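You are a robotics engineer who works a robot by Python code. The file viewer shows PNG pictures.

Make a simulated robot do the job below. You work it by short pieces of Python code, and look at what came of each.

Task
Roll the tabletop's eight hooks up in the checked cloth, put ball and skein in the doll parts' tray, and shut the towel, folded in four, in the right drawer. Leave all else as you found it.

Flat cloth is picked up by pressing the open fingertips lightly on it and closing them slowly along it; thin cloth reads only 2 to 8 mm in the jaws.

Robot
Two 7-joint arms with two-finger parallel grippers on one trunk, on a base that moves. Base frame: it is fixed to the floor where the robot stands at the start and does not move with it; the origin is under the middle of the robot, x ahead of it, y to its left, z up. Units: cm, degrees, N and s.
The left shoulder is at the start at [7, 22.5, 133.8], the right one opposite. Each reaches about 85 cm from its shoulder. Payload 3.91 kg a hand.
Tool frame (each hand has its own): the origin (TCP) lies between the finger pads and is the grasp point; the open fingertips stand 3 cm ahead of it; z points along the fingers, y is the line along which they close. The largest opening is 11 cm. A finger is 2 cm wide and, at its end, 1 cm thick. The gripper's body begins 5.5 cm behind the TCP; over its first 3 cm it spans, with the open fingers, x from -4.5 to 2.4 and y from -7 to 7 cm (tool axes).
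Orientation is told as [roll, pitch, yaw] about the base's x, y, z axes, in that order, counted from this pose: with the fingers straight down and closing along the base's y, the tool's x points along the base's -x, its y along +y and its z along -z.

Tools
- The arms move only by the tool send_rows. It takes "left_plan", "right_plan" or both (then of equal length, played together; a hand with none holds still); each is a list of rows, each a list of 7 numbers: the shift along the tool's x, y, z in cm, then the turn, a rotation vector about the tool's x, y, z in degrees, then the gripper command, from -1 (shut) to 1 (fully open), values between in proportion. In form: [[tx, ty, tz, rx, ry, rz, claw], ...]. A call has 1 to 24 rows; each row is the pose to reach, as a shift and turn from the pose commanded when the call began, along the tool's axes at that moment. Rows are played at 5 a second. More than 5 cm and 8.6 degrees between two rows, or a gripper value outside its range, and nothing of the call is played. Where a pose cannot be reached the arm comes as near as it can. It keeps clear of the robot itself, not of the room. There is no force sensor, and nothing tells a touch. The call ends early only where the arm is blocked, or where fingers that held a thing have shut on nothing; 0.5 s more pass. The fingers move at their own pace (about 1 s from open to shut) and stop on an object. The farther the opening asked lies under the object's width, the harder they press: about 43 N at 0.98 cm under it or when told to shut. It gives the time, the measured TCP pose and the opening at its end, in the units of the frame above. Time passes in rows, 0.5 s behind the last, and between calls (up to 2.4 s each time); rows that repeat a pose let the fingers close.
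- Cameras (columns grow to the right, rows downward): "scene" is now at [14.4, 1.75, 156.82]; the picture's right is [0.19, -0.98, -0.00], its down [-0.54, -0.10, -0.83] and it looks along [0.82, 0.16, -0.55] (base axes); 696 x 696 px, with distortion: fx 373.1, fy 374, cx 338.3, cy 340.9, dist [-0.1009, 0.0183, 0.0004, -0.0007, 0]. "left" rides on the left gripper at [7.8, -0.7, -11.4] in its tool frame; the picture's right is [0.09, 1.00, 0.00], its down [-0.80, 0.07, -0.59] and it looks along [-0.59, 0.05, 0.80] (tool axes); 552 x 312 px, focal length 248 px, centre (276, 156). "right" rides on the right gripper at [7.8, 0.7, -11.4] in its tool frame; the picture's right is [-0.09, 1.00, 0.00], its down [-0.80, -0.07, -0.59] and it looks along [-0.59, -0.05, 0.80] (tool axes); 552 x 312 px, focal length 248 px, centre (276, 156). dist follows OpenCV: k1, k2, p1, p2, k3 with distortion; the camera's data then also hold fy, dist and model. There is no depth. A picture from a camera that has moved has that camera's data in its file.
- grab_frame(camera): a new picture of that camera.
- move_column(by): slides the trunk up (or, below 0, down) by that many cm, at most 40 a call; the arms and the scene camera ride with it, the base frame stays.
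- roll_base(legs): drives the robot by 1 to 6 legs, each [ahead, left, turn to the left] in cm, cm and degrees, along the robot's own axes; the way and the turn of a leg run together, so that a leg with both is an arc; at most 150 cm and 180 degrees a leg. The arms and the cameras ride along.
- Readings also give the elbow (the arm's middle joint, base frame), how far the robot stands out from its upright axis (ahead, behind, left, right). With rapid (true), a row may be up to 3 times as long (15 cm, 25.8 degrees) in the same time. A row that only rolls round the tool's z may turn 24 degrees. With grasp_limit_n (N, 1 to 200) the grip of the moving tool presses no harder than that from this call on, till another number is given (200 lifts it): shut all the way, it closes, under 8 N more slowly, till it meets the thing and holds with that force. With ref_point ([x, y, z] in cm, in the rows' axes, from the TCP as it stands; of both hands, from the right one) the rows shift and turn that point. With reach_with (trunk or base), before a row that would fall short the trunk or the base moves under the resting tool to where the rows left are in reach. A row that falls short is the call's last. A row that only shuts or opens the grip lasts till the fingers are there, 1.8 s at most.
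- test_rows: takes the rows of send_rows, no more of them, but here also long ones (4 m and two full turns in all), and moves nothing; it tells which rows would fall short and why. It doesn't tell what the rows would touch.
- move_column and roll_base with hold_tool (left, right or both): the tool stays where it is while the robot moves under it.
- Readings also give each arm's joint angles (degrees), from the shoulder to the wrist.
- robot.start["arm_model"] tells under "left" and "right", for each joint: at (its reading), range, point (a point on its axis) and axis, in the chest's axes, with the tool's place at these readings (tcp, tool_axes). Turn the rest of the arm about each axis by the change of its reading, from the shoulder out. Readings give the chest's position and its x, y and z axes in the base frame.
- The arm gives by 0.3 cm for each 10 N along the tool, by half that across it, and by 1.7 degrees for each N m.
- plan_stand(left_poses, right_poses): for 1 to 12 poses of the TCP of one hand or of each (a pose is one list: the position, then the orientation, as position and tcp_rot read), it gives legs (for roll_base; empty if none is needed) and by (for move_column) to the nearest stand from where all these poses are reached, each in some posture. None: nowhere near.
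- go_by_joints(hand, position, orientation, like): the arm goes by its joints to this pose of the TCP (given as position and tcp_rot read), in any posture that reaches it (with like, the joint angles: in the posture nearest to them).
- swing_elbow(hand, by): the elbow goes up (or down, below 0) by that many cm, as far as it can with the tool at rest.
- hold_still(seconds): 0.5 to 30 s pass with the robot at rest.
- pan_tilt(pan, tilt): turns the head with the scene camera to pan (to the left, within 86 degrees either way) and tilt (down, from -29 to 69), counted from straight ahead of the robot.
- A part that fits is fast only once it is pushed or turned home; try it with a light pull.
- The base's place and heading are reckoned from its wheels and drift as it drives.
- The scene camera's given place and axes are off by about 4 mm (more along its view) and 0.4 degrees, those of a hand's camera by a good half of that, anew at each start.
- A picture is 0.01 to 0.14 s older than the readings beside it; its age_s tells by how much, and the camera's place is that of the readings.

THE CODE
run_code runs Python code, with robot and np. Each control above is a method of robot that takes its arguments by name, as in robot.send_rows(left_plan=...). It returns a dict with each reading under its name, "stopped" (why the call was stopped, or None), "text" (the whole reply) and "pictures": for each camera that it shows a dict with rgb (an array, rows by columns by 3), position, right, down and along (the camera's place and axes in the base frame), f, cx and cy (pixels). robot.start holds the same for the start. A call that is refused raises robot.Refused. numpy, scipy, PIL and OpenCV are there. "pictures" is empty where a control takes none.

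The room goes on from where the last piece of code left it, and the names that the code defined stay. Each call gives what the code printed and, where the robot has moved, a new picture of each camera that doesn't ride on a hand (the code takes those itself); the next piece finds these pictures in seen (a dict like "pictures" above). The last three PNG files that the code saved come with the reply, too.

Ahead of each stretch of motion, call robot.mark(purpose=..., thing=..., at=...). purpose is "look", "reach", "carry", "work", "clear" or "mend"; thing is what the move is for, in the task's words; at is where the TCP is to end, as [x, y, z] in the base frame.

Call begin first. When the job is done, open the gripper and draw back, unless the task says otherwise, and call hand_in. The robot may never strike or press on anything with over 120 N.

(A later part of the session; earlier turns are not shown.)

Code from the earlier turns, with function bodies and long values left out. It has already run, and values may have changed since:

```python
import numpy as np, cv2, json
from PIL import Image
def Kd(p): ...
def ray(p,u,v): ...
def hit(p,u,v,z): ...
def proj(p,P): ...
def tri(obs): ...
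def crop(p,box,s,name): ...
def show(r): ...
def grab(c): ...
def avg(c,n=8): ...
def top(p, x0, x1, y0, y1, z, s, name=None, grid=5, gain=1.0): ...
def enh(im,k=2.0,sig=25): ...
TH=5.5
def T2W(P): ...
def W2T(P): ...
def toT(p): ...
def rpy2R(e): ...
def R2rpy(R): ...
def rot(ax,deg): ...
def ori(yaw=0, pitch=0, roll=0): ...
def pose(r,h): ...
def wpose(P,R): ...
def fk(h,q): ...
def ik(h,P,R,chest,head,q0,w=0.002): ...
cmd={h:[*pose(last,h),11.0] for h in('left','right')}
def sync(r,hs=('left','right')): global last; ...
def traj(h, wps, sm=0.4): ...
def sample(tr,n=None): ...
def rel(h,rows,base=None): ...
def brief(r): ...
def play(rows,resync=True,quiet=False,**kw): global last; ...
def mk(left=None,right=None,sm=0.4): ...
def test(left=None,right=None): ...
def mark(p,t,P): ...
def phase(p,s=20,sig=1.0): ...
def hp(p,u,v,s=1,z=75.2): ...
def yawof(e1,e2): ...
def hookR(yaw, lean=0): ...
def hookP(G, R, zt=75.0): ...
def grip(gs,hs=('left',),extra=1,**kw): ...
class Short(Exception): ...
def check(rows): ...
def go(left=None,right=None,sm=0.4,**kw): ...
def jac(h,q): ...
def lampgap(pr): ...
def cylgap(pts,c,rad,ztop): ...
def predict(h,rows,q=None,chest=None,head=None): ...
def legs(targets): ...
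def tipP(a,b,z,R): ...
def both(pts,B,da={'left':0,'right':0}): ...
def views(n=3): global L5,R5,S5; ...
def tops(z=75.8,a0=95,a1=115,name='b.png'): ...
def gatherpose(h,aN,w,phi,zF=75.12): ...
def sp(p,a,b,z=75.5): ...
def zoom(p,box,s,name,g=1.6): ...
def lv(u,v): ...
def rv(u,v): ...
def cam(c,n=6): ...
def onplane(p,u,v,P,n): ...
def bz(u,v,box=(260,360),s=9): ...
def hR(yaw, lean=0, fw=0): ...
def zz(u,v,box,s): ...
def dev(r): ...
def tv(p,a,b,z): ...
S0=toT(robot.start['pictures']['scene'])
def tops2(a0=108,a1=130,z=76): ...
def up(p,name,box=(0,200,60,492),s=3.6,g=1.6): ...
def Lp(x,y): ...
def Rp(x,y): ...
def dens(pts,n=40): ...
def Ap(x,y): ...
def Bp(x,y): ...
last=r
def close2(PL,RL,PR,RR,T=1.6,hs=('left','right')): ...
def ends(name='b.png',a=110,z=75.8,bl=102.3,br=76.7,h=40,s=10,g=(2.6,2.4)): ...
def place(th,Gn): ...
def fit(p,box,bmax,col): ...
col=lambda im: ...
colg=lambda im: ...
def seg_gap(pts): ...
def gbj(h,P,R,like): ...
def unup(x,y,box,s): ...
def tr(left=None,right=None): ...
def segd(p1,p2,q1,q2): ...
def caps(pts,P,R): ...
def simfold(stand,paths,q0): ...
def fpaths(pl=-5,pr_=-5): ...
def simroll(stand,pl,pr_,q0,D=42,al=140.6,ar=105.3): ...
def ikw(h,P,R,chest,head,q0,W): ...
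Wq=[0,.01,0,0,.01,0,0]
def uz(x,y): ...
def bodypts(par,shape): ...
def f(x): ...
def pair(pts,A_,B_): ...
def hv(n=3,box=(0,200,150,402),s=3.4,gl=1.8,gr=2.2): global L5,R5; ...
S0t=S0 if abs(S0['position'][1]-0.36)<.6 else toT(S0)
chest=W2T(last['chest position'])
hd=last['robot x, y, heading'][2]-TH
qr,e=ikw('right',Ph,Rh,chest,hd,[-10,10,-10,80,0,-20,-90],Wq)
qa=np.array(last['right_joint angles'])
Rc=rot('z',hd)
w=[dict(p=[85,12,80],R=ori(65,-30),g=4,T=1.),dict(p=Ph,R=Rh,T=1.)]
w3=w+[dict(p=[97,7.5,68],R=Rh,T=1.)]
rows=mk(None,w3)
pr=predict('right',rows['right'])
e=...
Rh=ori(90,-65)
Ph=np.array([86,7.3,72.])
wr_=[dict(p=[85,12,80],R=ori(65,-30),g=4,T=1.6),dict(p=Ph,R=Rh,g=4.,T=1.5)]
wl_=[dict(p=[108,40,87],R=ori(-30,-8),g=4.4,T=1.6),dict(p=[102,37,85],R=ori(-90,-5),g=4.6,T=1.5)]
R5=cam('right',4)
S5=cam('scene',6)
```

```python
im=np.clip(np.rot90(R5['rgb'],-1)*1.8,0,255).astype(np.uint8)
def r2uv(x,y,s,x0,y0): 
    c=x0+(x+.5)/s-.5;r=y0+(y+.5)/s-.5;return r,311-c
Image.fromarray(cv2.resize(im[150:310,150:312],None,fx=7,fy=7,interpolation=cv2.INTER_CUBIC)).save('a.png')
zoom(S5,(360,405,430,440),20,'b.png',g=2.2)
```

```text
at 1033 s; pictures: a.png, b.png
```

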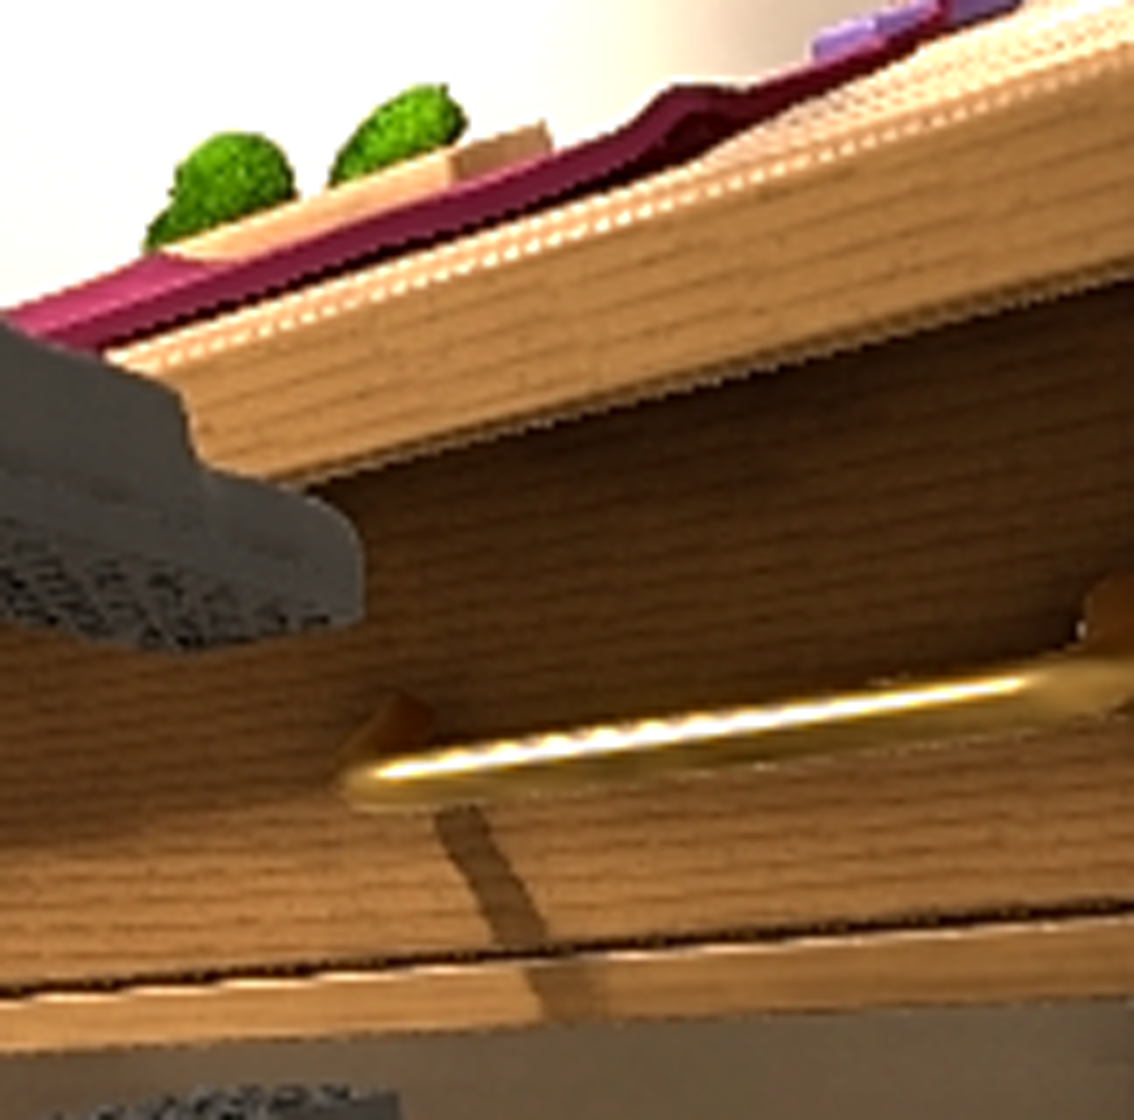

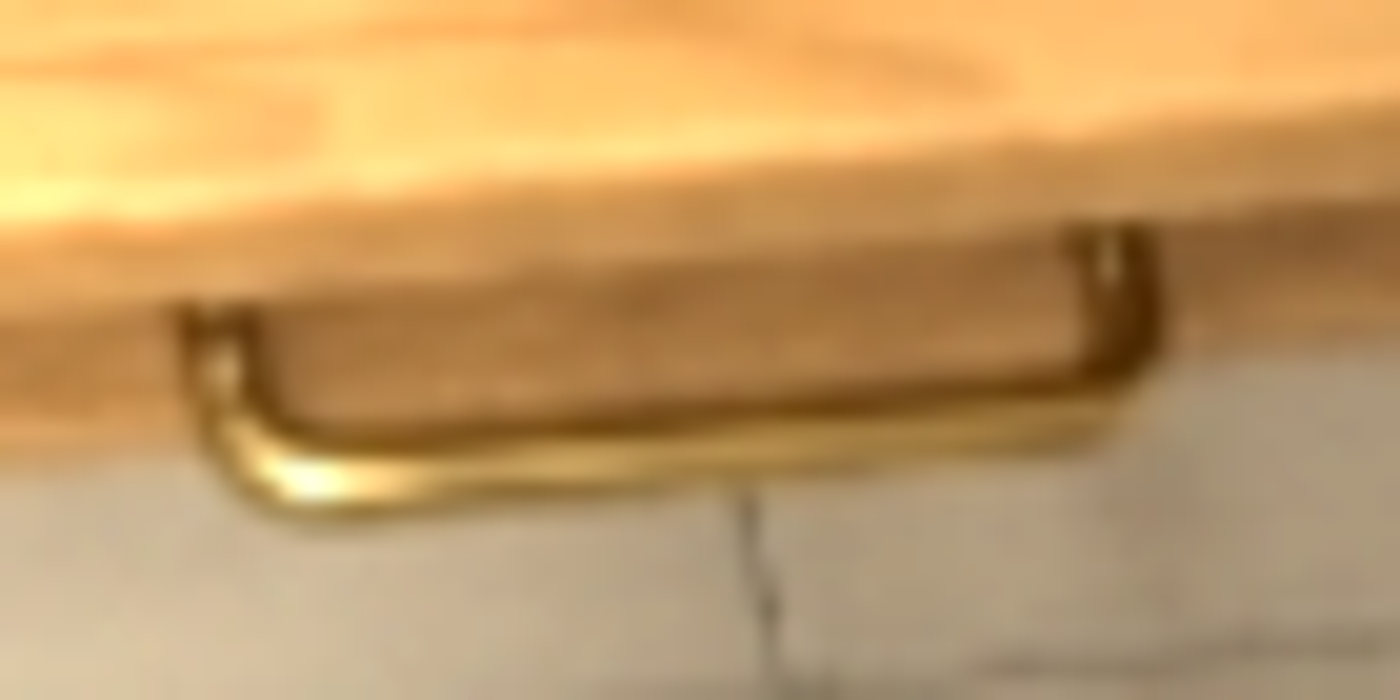

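```python
def plane(p,uv1,uv2):
    n=np.cross(ray(p,*uv1),ray(p,*uv2));n/=np.linalg.norm(n);return n,n@np.array(p['position'])
def line_at(pls,b):
    A=np.array([[n[0],n[2]] for n,d in pls]);y=np.array([d-n[1]*b for n,d in pls]);x=np.linalg.lstsq(A,y,rcond=None)[0];return np.array([x[0],b,x[1]])
ru=lambda x,y:r2uv(x,y,7,150,150);su=lambda x,y:(360+(x+.5)/20-.5,405+(y+.5)/20-.5)
bar=[plane(R5,ru(450,774),ru(1020,693)),plane(S5,su(400,468),su(1000,416))]
print('bar',line_at(bar,3),line_at(bar,12))
edge=[plane(R5,ru(300,322),ru(1100,72)),plane(S5,su(100,235),su(1300,112))];print('edge top',line_at(edge,3),line_at(edge,12))
edge2=[plane(R5,ru(350,475),ru(1100,280)),plane(S5,su(100,315),su(1300,203))];print('edge under',line_at(edge2,3),line_at(edge2,12))
rail=[plane(R5,ru(100,1047),ru(1100,1000)),plane(S5,su(100,465),su(1300,348))];print('rail bottom',line_at(rail,3),line_at(rail,12))
zb=line_at(bar,7)[2]
print('posts',hit(S5,*su(220,370),zb),hit(S5,*su(1120,300),zb))
af=line_at(rail,7)[0]
def ata(p,uv,a): d=ray(p,*uv);o=np.array(p['position']);return o+d*(a-o[0])/d[0]
print('post root',ata(R5,ru(412,715),af),'drawer bottom gap',ata(R5,ru(600,947),af))
```

```text
bar [100.17   3.    67.52] [100.03  12.    67.5 ]
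edge top [99.98  3.   74.78] [99.62 12.   74.81]
edge under [100.05   3.    72.5 ] [99.83 12.   72.46]
rail bottom [103.86   3.    61.02] [103.55  12.    61.12]
posts [101.49  12.56  67.51] [101.59   1.53  67.51]
post root [103.73  12.56  67.47] drawer bottom gap [103.73  10.21  62.6 ]
at 1033 s; pictures: none, as the robot has not moved
```

```python
im=top(S5,94,106,-30,100,75,12,'c.png',grid=2,gain=1.5)
Rh=ori(90,-65);Pg=np.array([100.1,7.0,67.5])-1.2*Rh[:,2]
wg=[dict(p=Pg-5*Rh[:,2],R=Rh,g=3.2,T=.8),dict(p=Pg,R=Rh,T=.8)]
for d in(15,25,33,38):
    tr(None,wg+[dict(p=Pg+[-d,-d*.015,0],R=Rh,v=12)])
Rp=ori(90,-5)
tr(None,wg+[dict(p=Pg+[-33,-.5,0],R=Rh,v=12),dict(p=Pg+[-37,-.5,2],R=Rh,T=.5),dict(p=[68,7,82],R=ori(90,-35),T=1.),dict(p=[100,8,85],R=Rp,T=1.5),dict(p=[105,8,78.2],R=Rp,T=1.)])
```

```text
ok right 49.7 [34.0, 20.0, -146.0, 64.0, 78.0, -58.0, -8.0] elb [70.0, -7.0, 104.0] wr [67.0, 7.0, 76.0]
ok right 49.7 [17.0, 22.0, -137.0, 62.0, 84.0, -47.0, -25.0] elb [62.0, -8.0, 101.0] wr [56.0, 7.0, 75.0]
ok right 49.7 [2.0, 23.0, -126.0, 58.0, 84.0, -35.0, -30.0] elb [55.0, -8.0, 100.0] wr [47.0, 7.0, 75.0]
ok right 49.7 [-9.0, 22.0, -116.0, 55.0, 84.0, -24.0, -31.0] elb [50.0, -8.0, 100.0] wr [42.0, 7.0, 75.0]
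ok right 30.0 [31.0, 10.0, -16.0, 56.0, -56.0, -71.0, -24.0] elb [72.0, -2.0, 104.0] wr [103.0, 8.0, 97.0]
at 1033 s; pictures: scene, c.png
```

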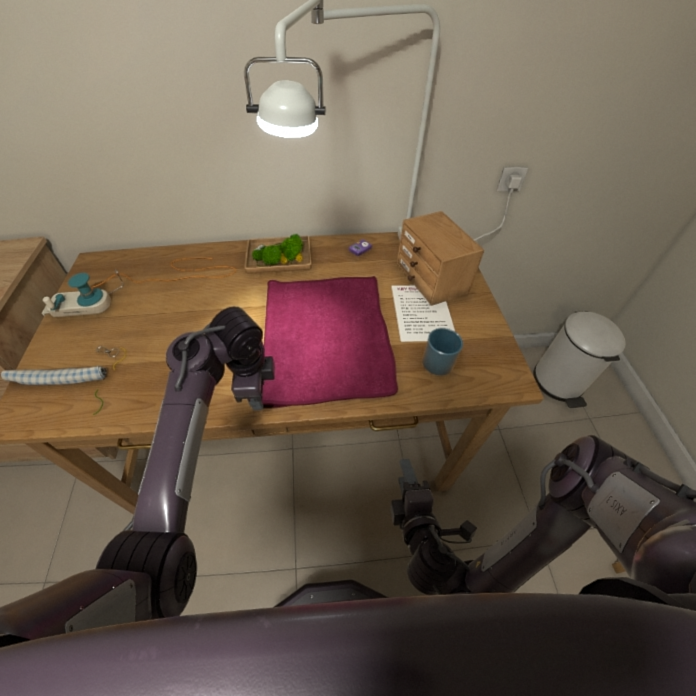

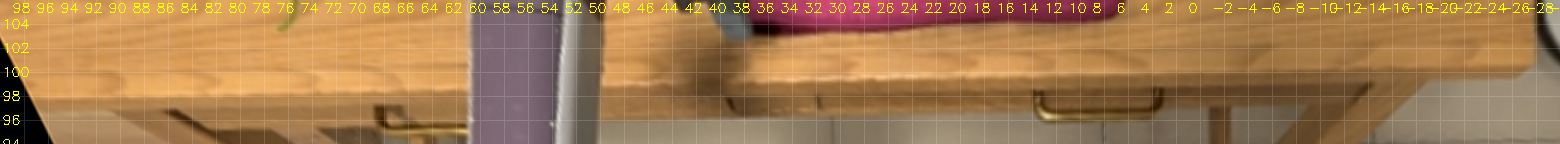

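```python
Rh=rot('z',1.3)@ori(90,-65);Pg=np.array([100.1,7.0,67.5])-1.2*Rh[:,2]
mark('reach','right drawer',Pg)
r=go(right=[dict(p=Pg-5*Rh[:,2],R=Rh,g=3.2,T=.8),dict(p=Pg,R=Rh,g=3.2,T=.8)],resync=False)
R5=cam('right',3)
def side(p,name,g=1.8,box=(150,400,60,312),s=4,k=-1): Image.fromarray(cv2.resize(np.clip(np.rot90(p['rgb'],k)*g,0,255).astype(np.uint8)[box[0]:box[1],box[2]:box[3]],None,fx=s,fy=s,interpolation=cv2.INTER_CUBIC)).save(name)
side(R5,'a.png')
```

```text
left [101.9   37.03  85.01] rpy [  4.9   0.2 -90.1] w 4.65 q [20.9, -4.8, -3.5, 77.2, -47.8, -95.0, -38.8] elb [ 67.  45. 101.]
right [99.06  7.07 68.01] rpy [-65.2   0.   91.2] w 3.13 q [34.5, 24.1, -117.4, 54.2, 49.9, -36.2, -2.9] elb [ 71.  -8. 104.]
t 1035.3 chest [ 48.24  24.36 128.13] head 1.0 stopped None
at 1035 s; pictures: scene, a.png
```

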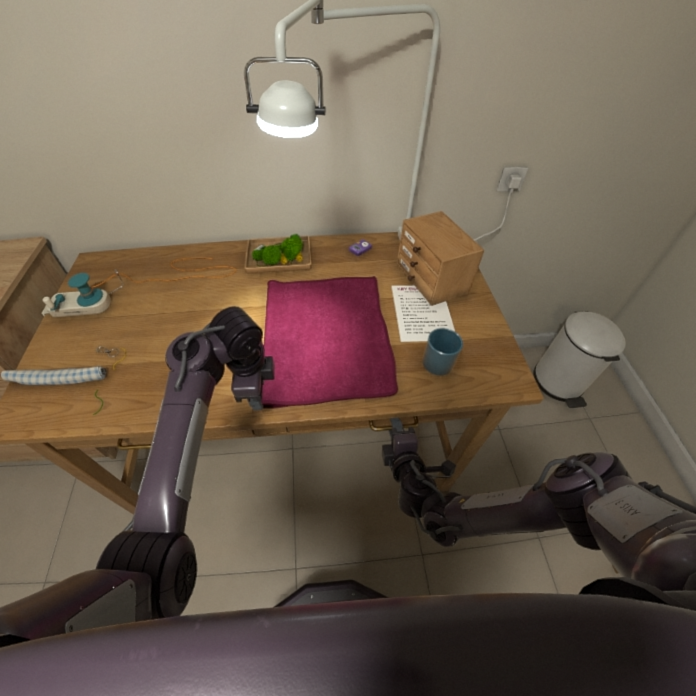

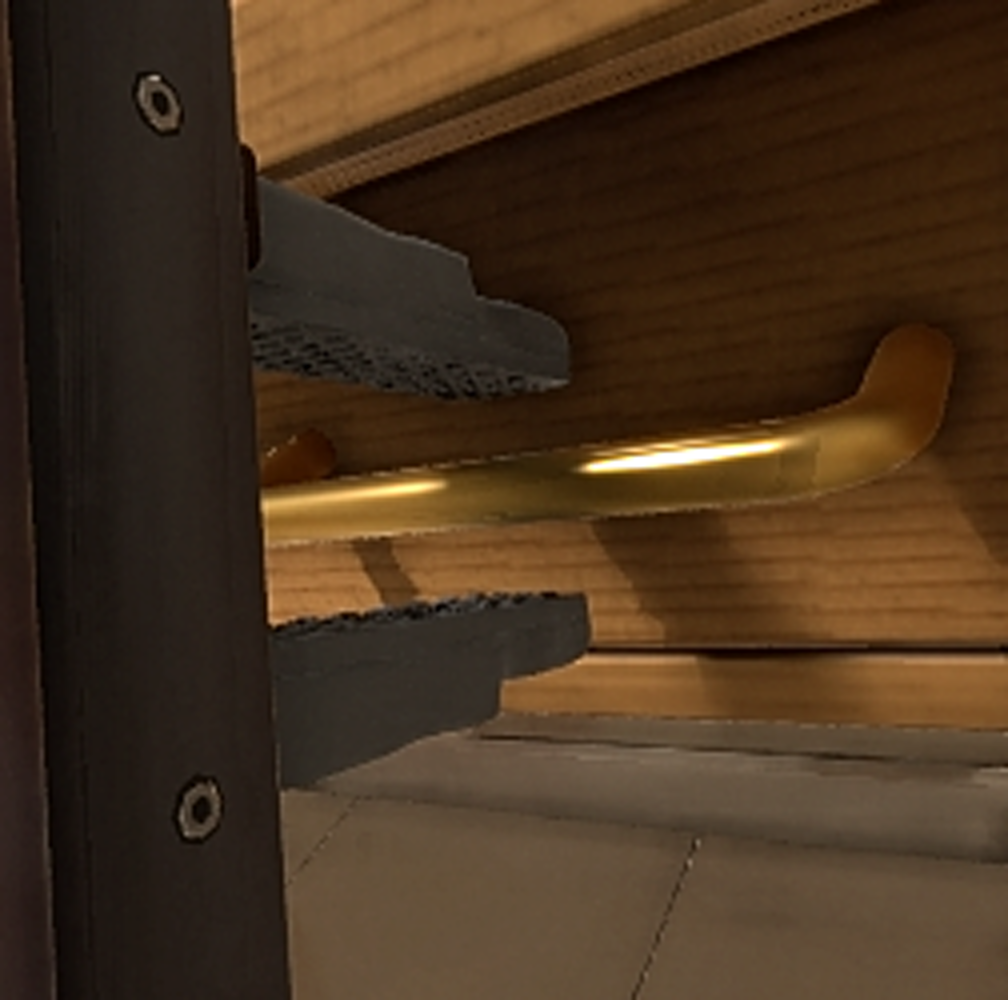

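```python
r=grip([0],('right',),0,grasp_limit_n=30)
U=rot('z',1.3)@np.array([1.,0,0])
mark('work','right drawer',Pg-32*U)
r=go(right=[dict(p=Pg-3*U,R=Rh,g=0,T=.6),dict(p=Pg-24*U,R=Rh,v=11)],resync=False)
R5=cam('right',3);side(R5,'a.png')
S5=cam('scene',6);zoom(S5,(250,380,520,580),5,'b.png',g=1.8)
```

```text
left [101.91  37.05  85.01] rpy [  4.9   0.2 -90.1] w 4.65 q [20.9, -4.8, -3.5, 77.2, -47.8, -95.0, -38.8] elb [ 67.  45. 101.]
right [99.03  7.06 68.03] rpy [-65.    0.2  91.4] w 0.99 q [34.7, 24.3, -117.4, 54.7, 49.7, -36.3, -3.2] elb [ 71.  -8. 104.]
t 1037.0 chest [ 48.24  24.37 128.12] head 1.0 stopped None
left [101.92  37.03  85.01] rpy [  4.9   0.2 -90.1] w 4.65 q [21.1, -4.7, -3.6, 76.9, -47.8, -94.8, -38.8] elb [ 67.  45. 101.]
right [75.08  6.41 68.02] rpy [-65.2   0.3  91.3] w 0.99 q [2.1, 30.3, -103.2, 68.0, 80.1, -20.7, -33.6] elb [ 56. -11. 101.]
t 1040.6 chest [ 48.13  24.36 128.14] head 1.0 stopped None
at 1041 s; pictures: scene, a.png, b.png
```

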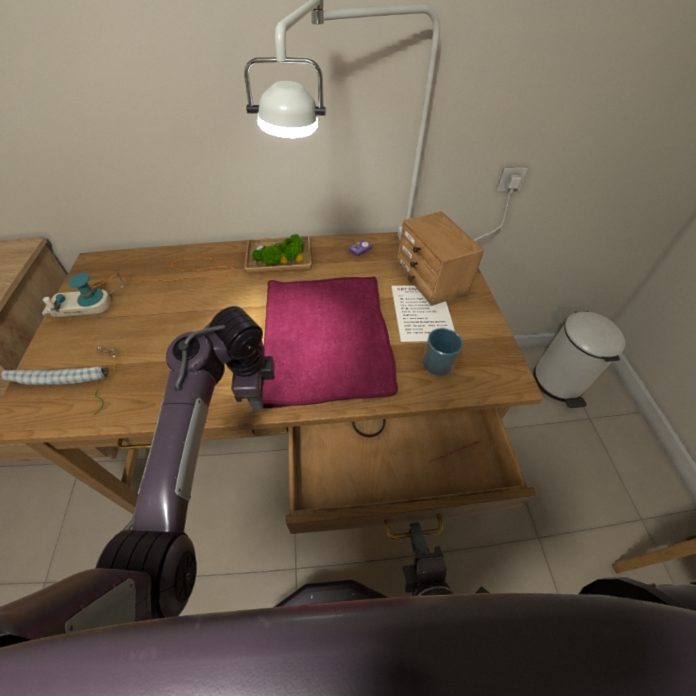

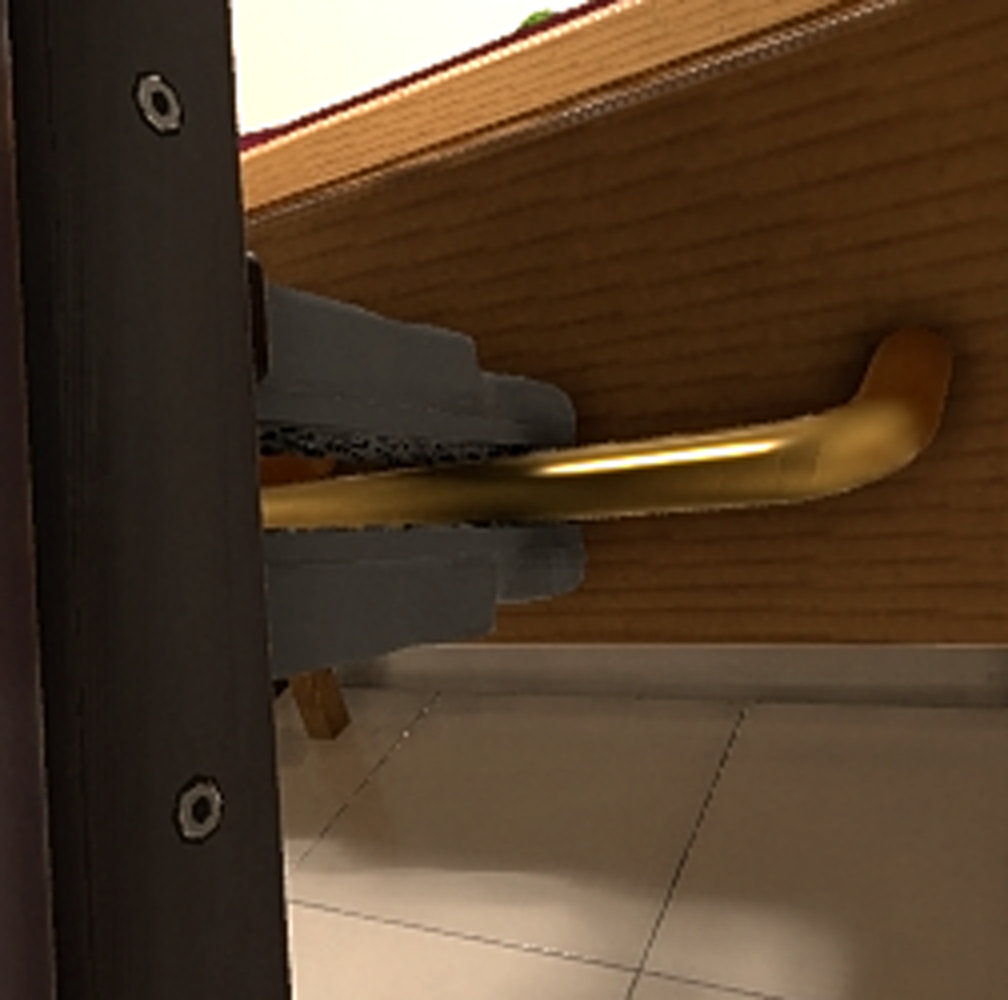

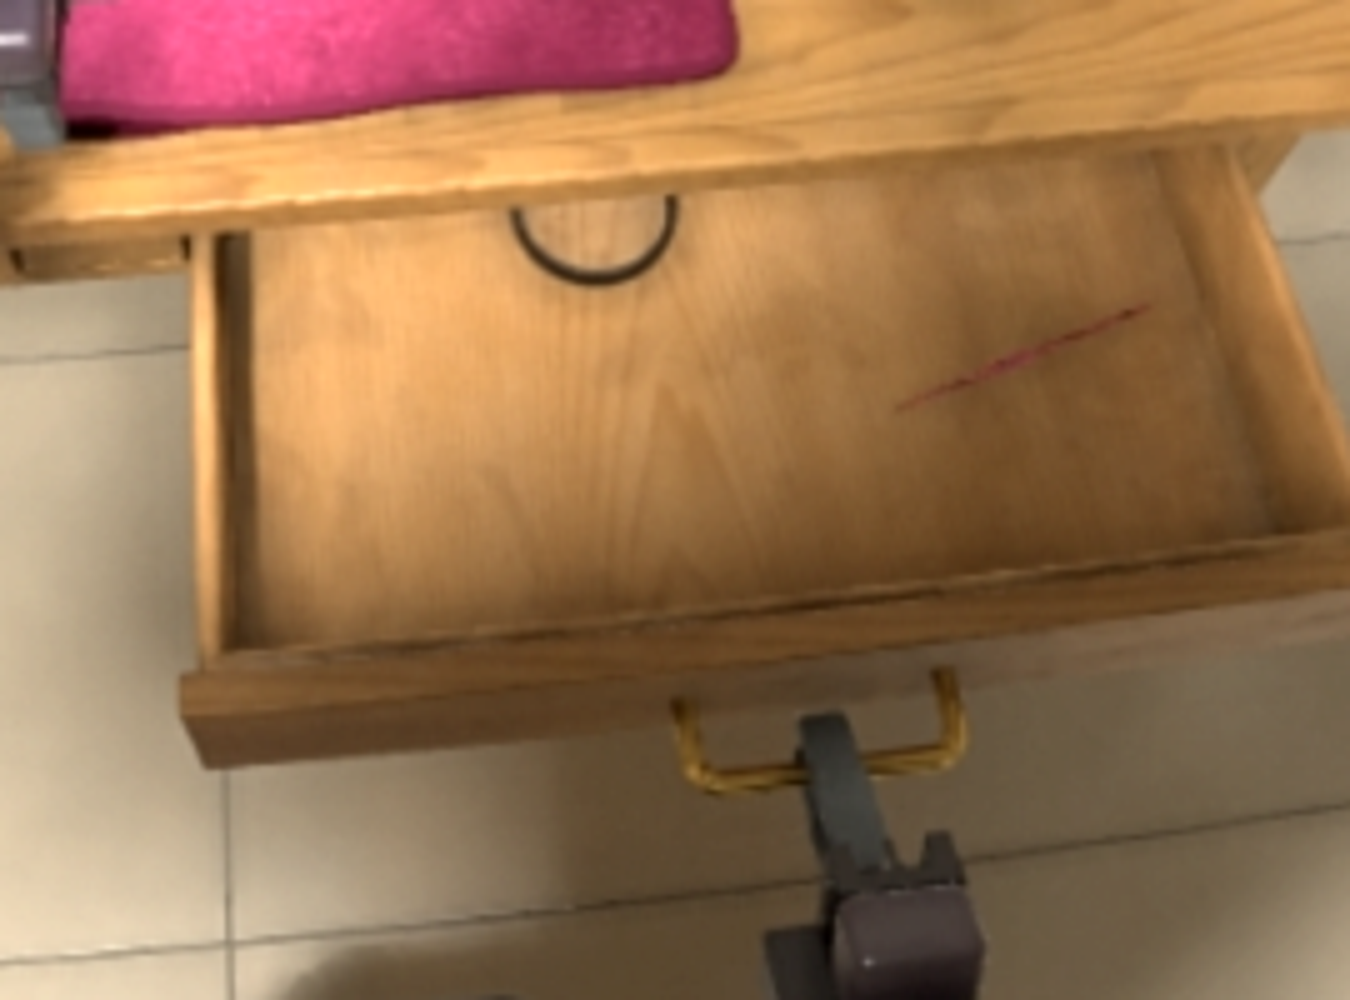

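```python
Sd24=S5
r=go(right=[dict(p=Pg-32*U,R=Rh,v=6)],resync=False)
R5=cam('right',3);side(R5,'a.png')
S5=cam('scene',6);top(S5,66,114,-22,38,63.6,22,'b.png',grid=2,gain=1.7)
```

```text
left [101.9   37.01  85.04] rpy [  4.9   0.2 -90.1] w 4.65 q [21.2, -4.6, -3.7, 76.6, -47.7, -94.6, -38.8] elb [ 67.  45. 101.]
right [67.13  6.2  68.02] rpy [-65.2   0.3  91.4] w 0.99 q [-15.3, 28.5, -87.7, 66.6, 80.4, -4.7, -38.2] elb [ 48. -11. 102.]
t 1042.7 chest [ 48.05  24.34 128.23] head 1.0 stopped None
at 1043 s; pictures: scene, a.png, b.png
```

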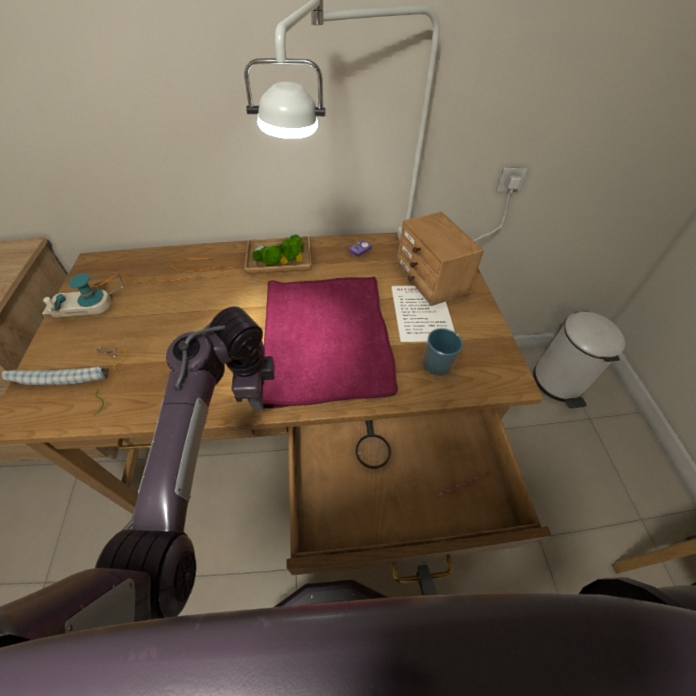

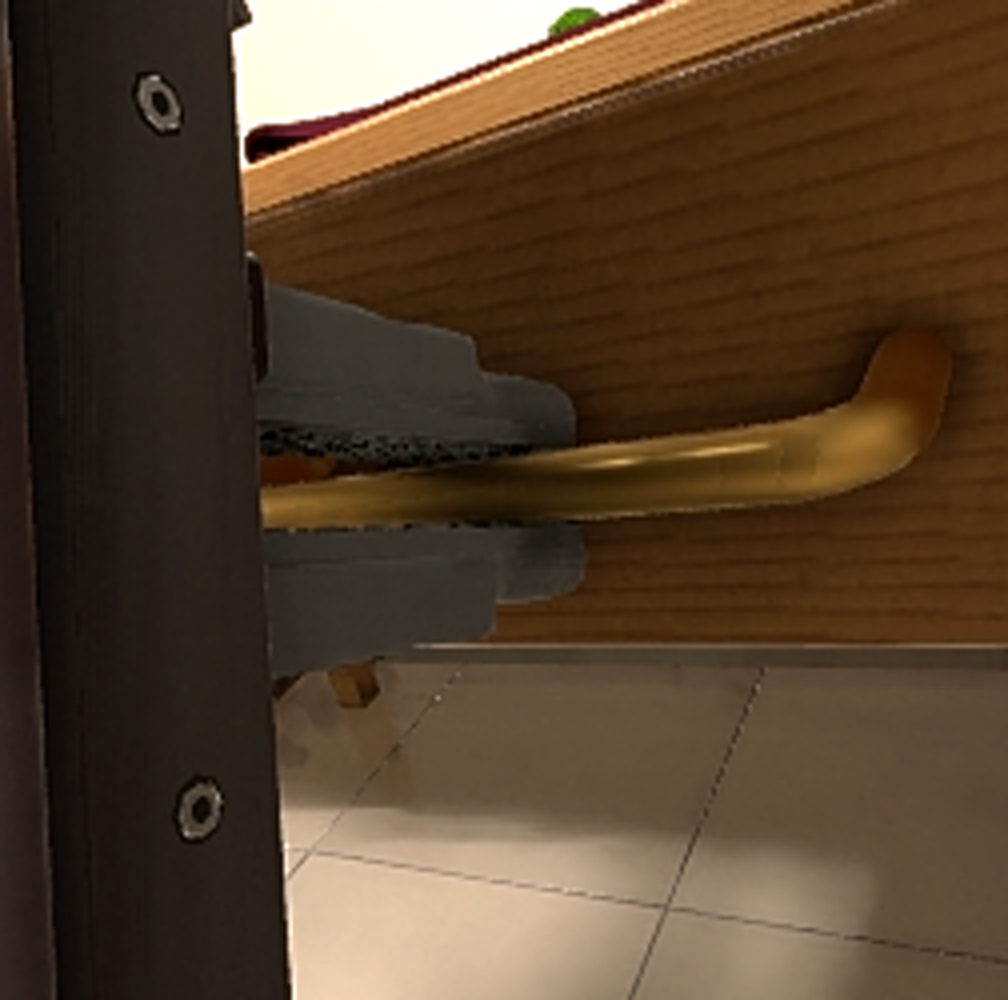

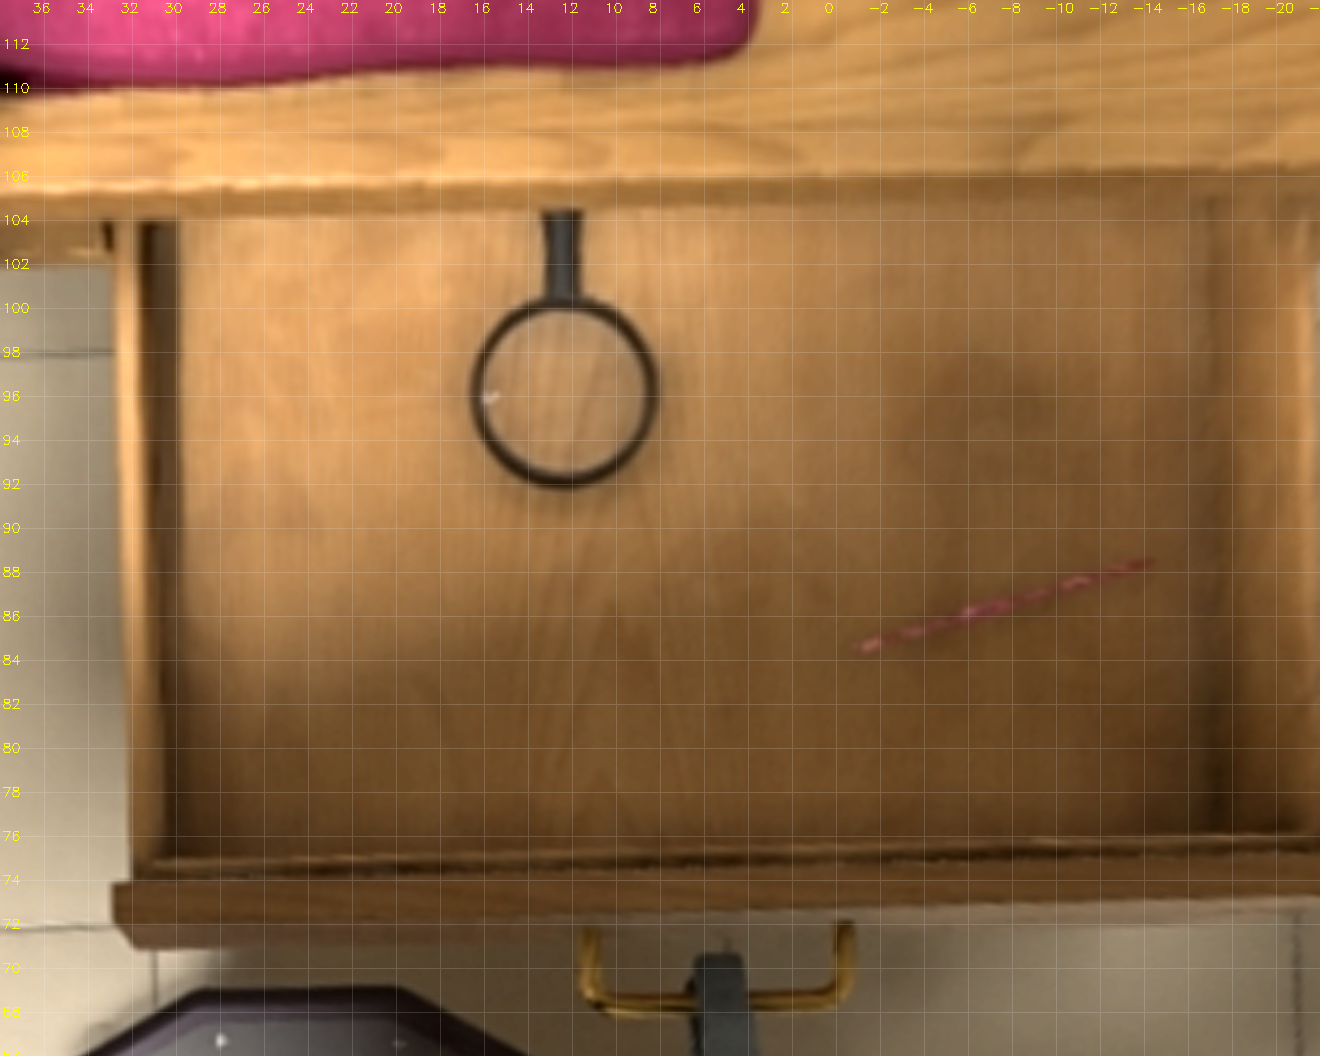

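```python
Sd32=S5
Pd=cmd['right'][0].copy()
Rp=ori(90,-4)
w=[dict(p=Pd,R=Rh,g=3.0,T=.6),dict(p=Pd-4.2*Rh[:,2],R=Rh,g=3.2,T=.6),dict(p=[63.5,6.2,78],R=ori(90,-50),g=4,T=.6),dict(p=[78,7,83],R=ori(90,-25),g=4.6,T=.9),dict(p=[103.5,8.5,82],R=Rp,g=4.8,T=1.3)]
tr(None,w)
mark('clear','right drawer',[63.5,6.2,78])
rows=mk(None,w);check(rows)
n=9
r=play({'right':rows['right'][:n]},resync=False,quiet=True,grasp_limit_n=40)
mark('reach','towel',[105.5,8.5,78.2])
r=play({'right':rows['right'][n:]},resync=False)
S5=cam('scene',6);L5=cam('left',3);R5=cam('right',3)
A=top(L5,96,112,28,44,75.6,40,None,grid=2,gain=1.8);B=top(R5,96,112,0,16,75.6,40,None,grid=2,gain=1.8)
Image.fromarray(np.hstack([A,B])).save('b.png');hv(box=(0,220,100,452),s=2.4,gl=1.8,gr=1.8)
```

```text
ok right 29.8 [26.0, 3.0, -3.0, 65.0, -60.0, -86.0, -28.0] elb [70.0, 1.0, 102.0] wr [102.0, 8.0, 101.0]
left [101.91  37.07  85.  ] rpy [  4.9   0.2 -90.1] w 4.65 q [20.8, -4.7, -3.6, 77.3, -47.9, -94.9, -38.7] elb [ 67.  45. 101.]
right [103.46   8.61  82.06] rpy [-3.8  0.  90.2] w 4.71 q [19.0, -0.9, -2.7, 75.5, -26.8, -90.5, -59.4] elb [ 67.   3. 100.]
t 1048.5 chest [ 48.31  24.41 128.18] head 1.0 stopped None
at 1049 s; pictures: scene, b.png, a.png
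```

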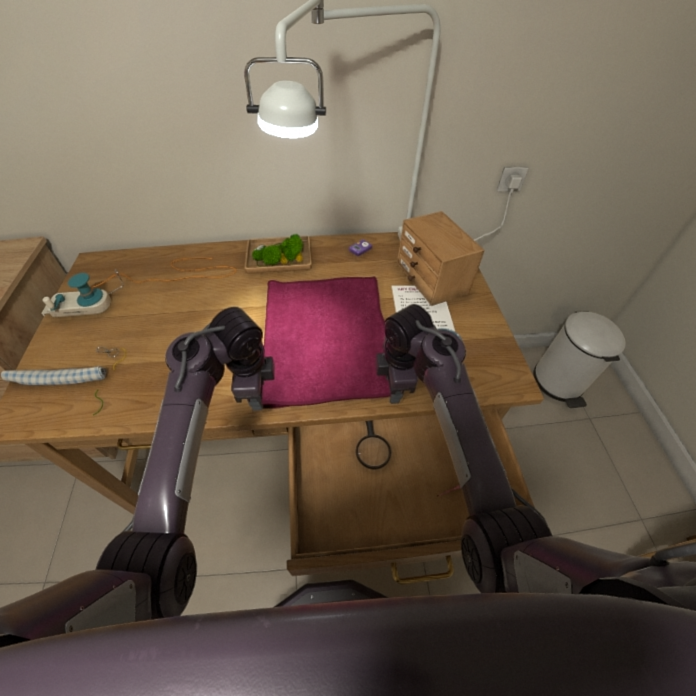

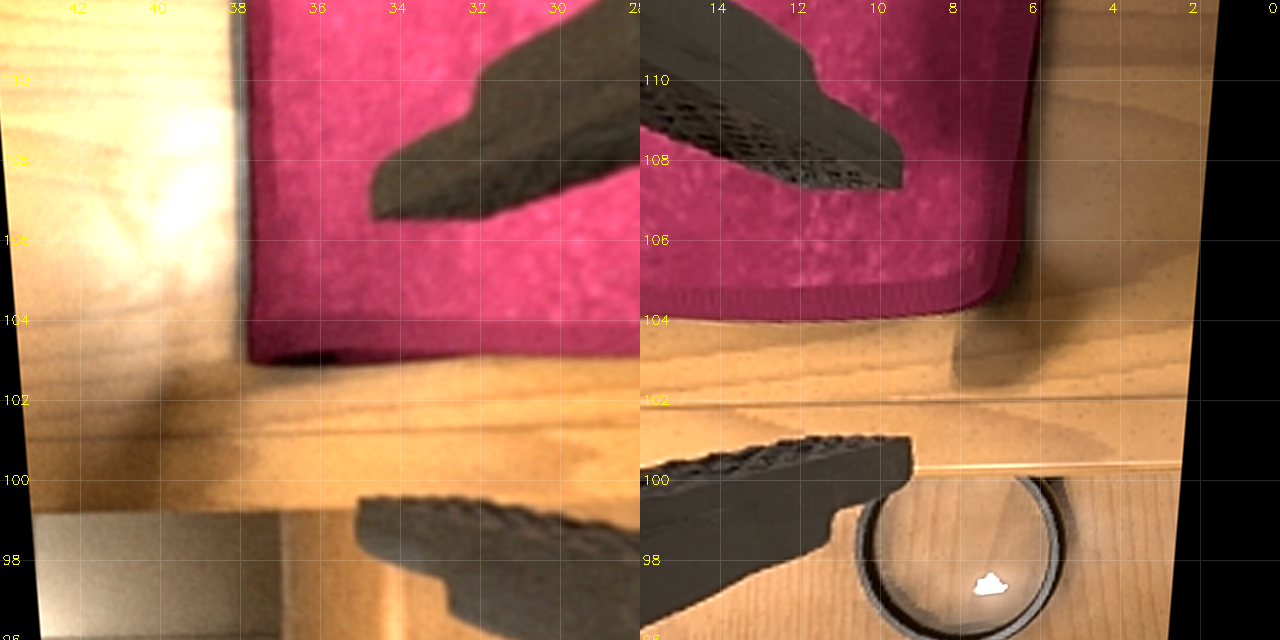

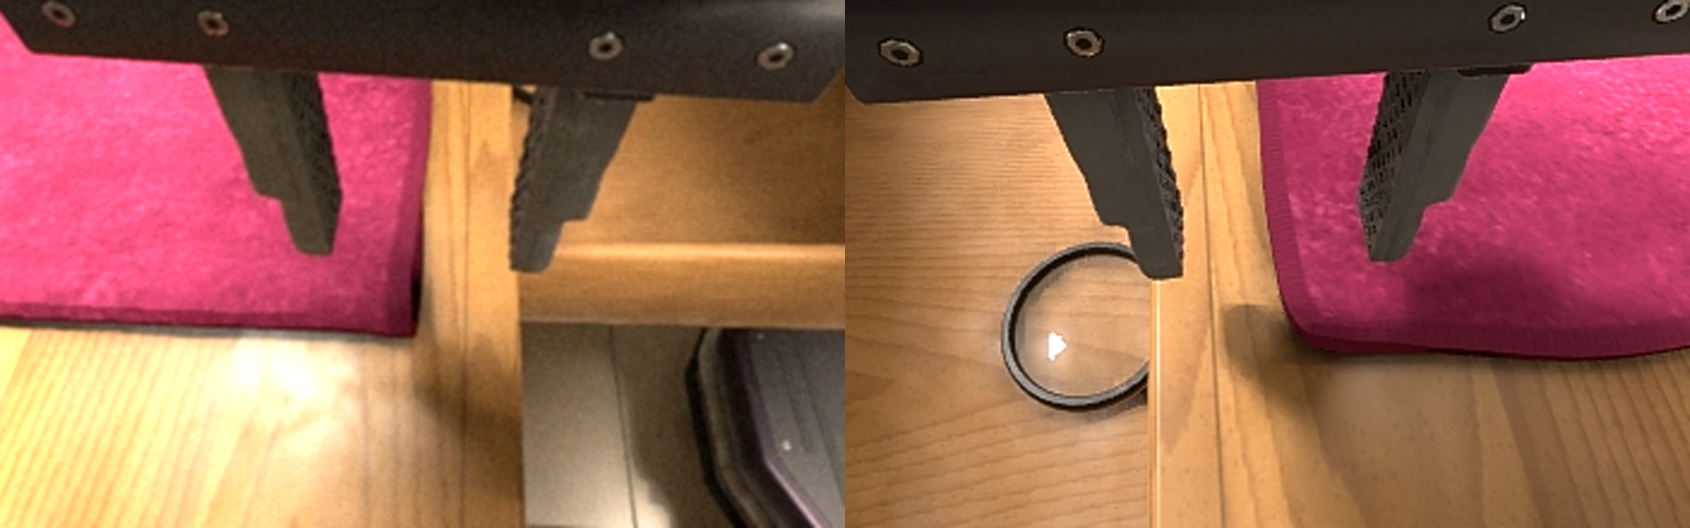

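```python
up(L5,'a.png',box=(0,200,0,300),s=4.,g=1.5);zoom(S5,(275,405,395,585),6,'b.png',g=1.9);up(R5,'c.png',box=(0,200,252,552),s=4.,g=1.5)
print(L5['position'],R5['position'],S5['position'])
```

```text
[100.3   44.92  96.31] [101.86   0.9   93.38] [ 60.41  23.22 148.74]
at 1049 s; pictures: a.png, b.png, c.png
```

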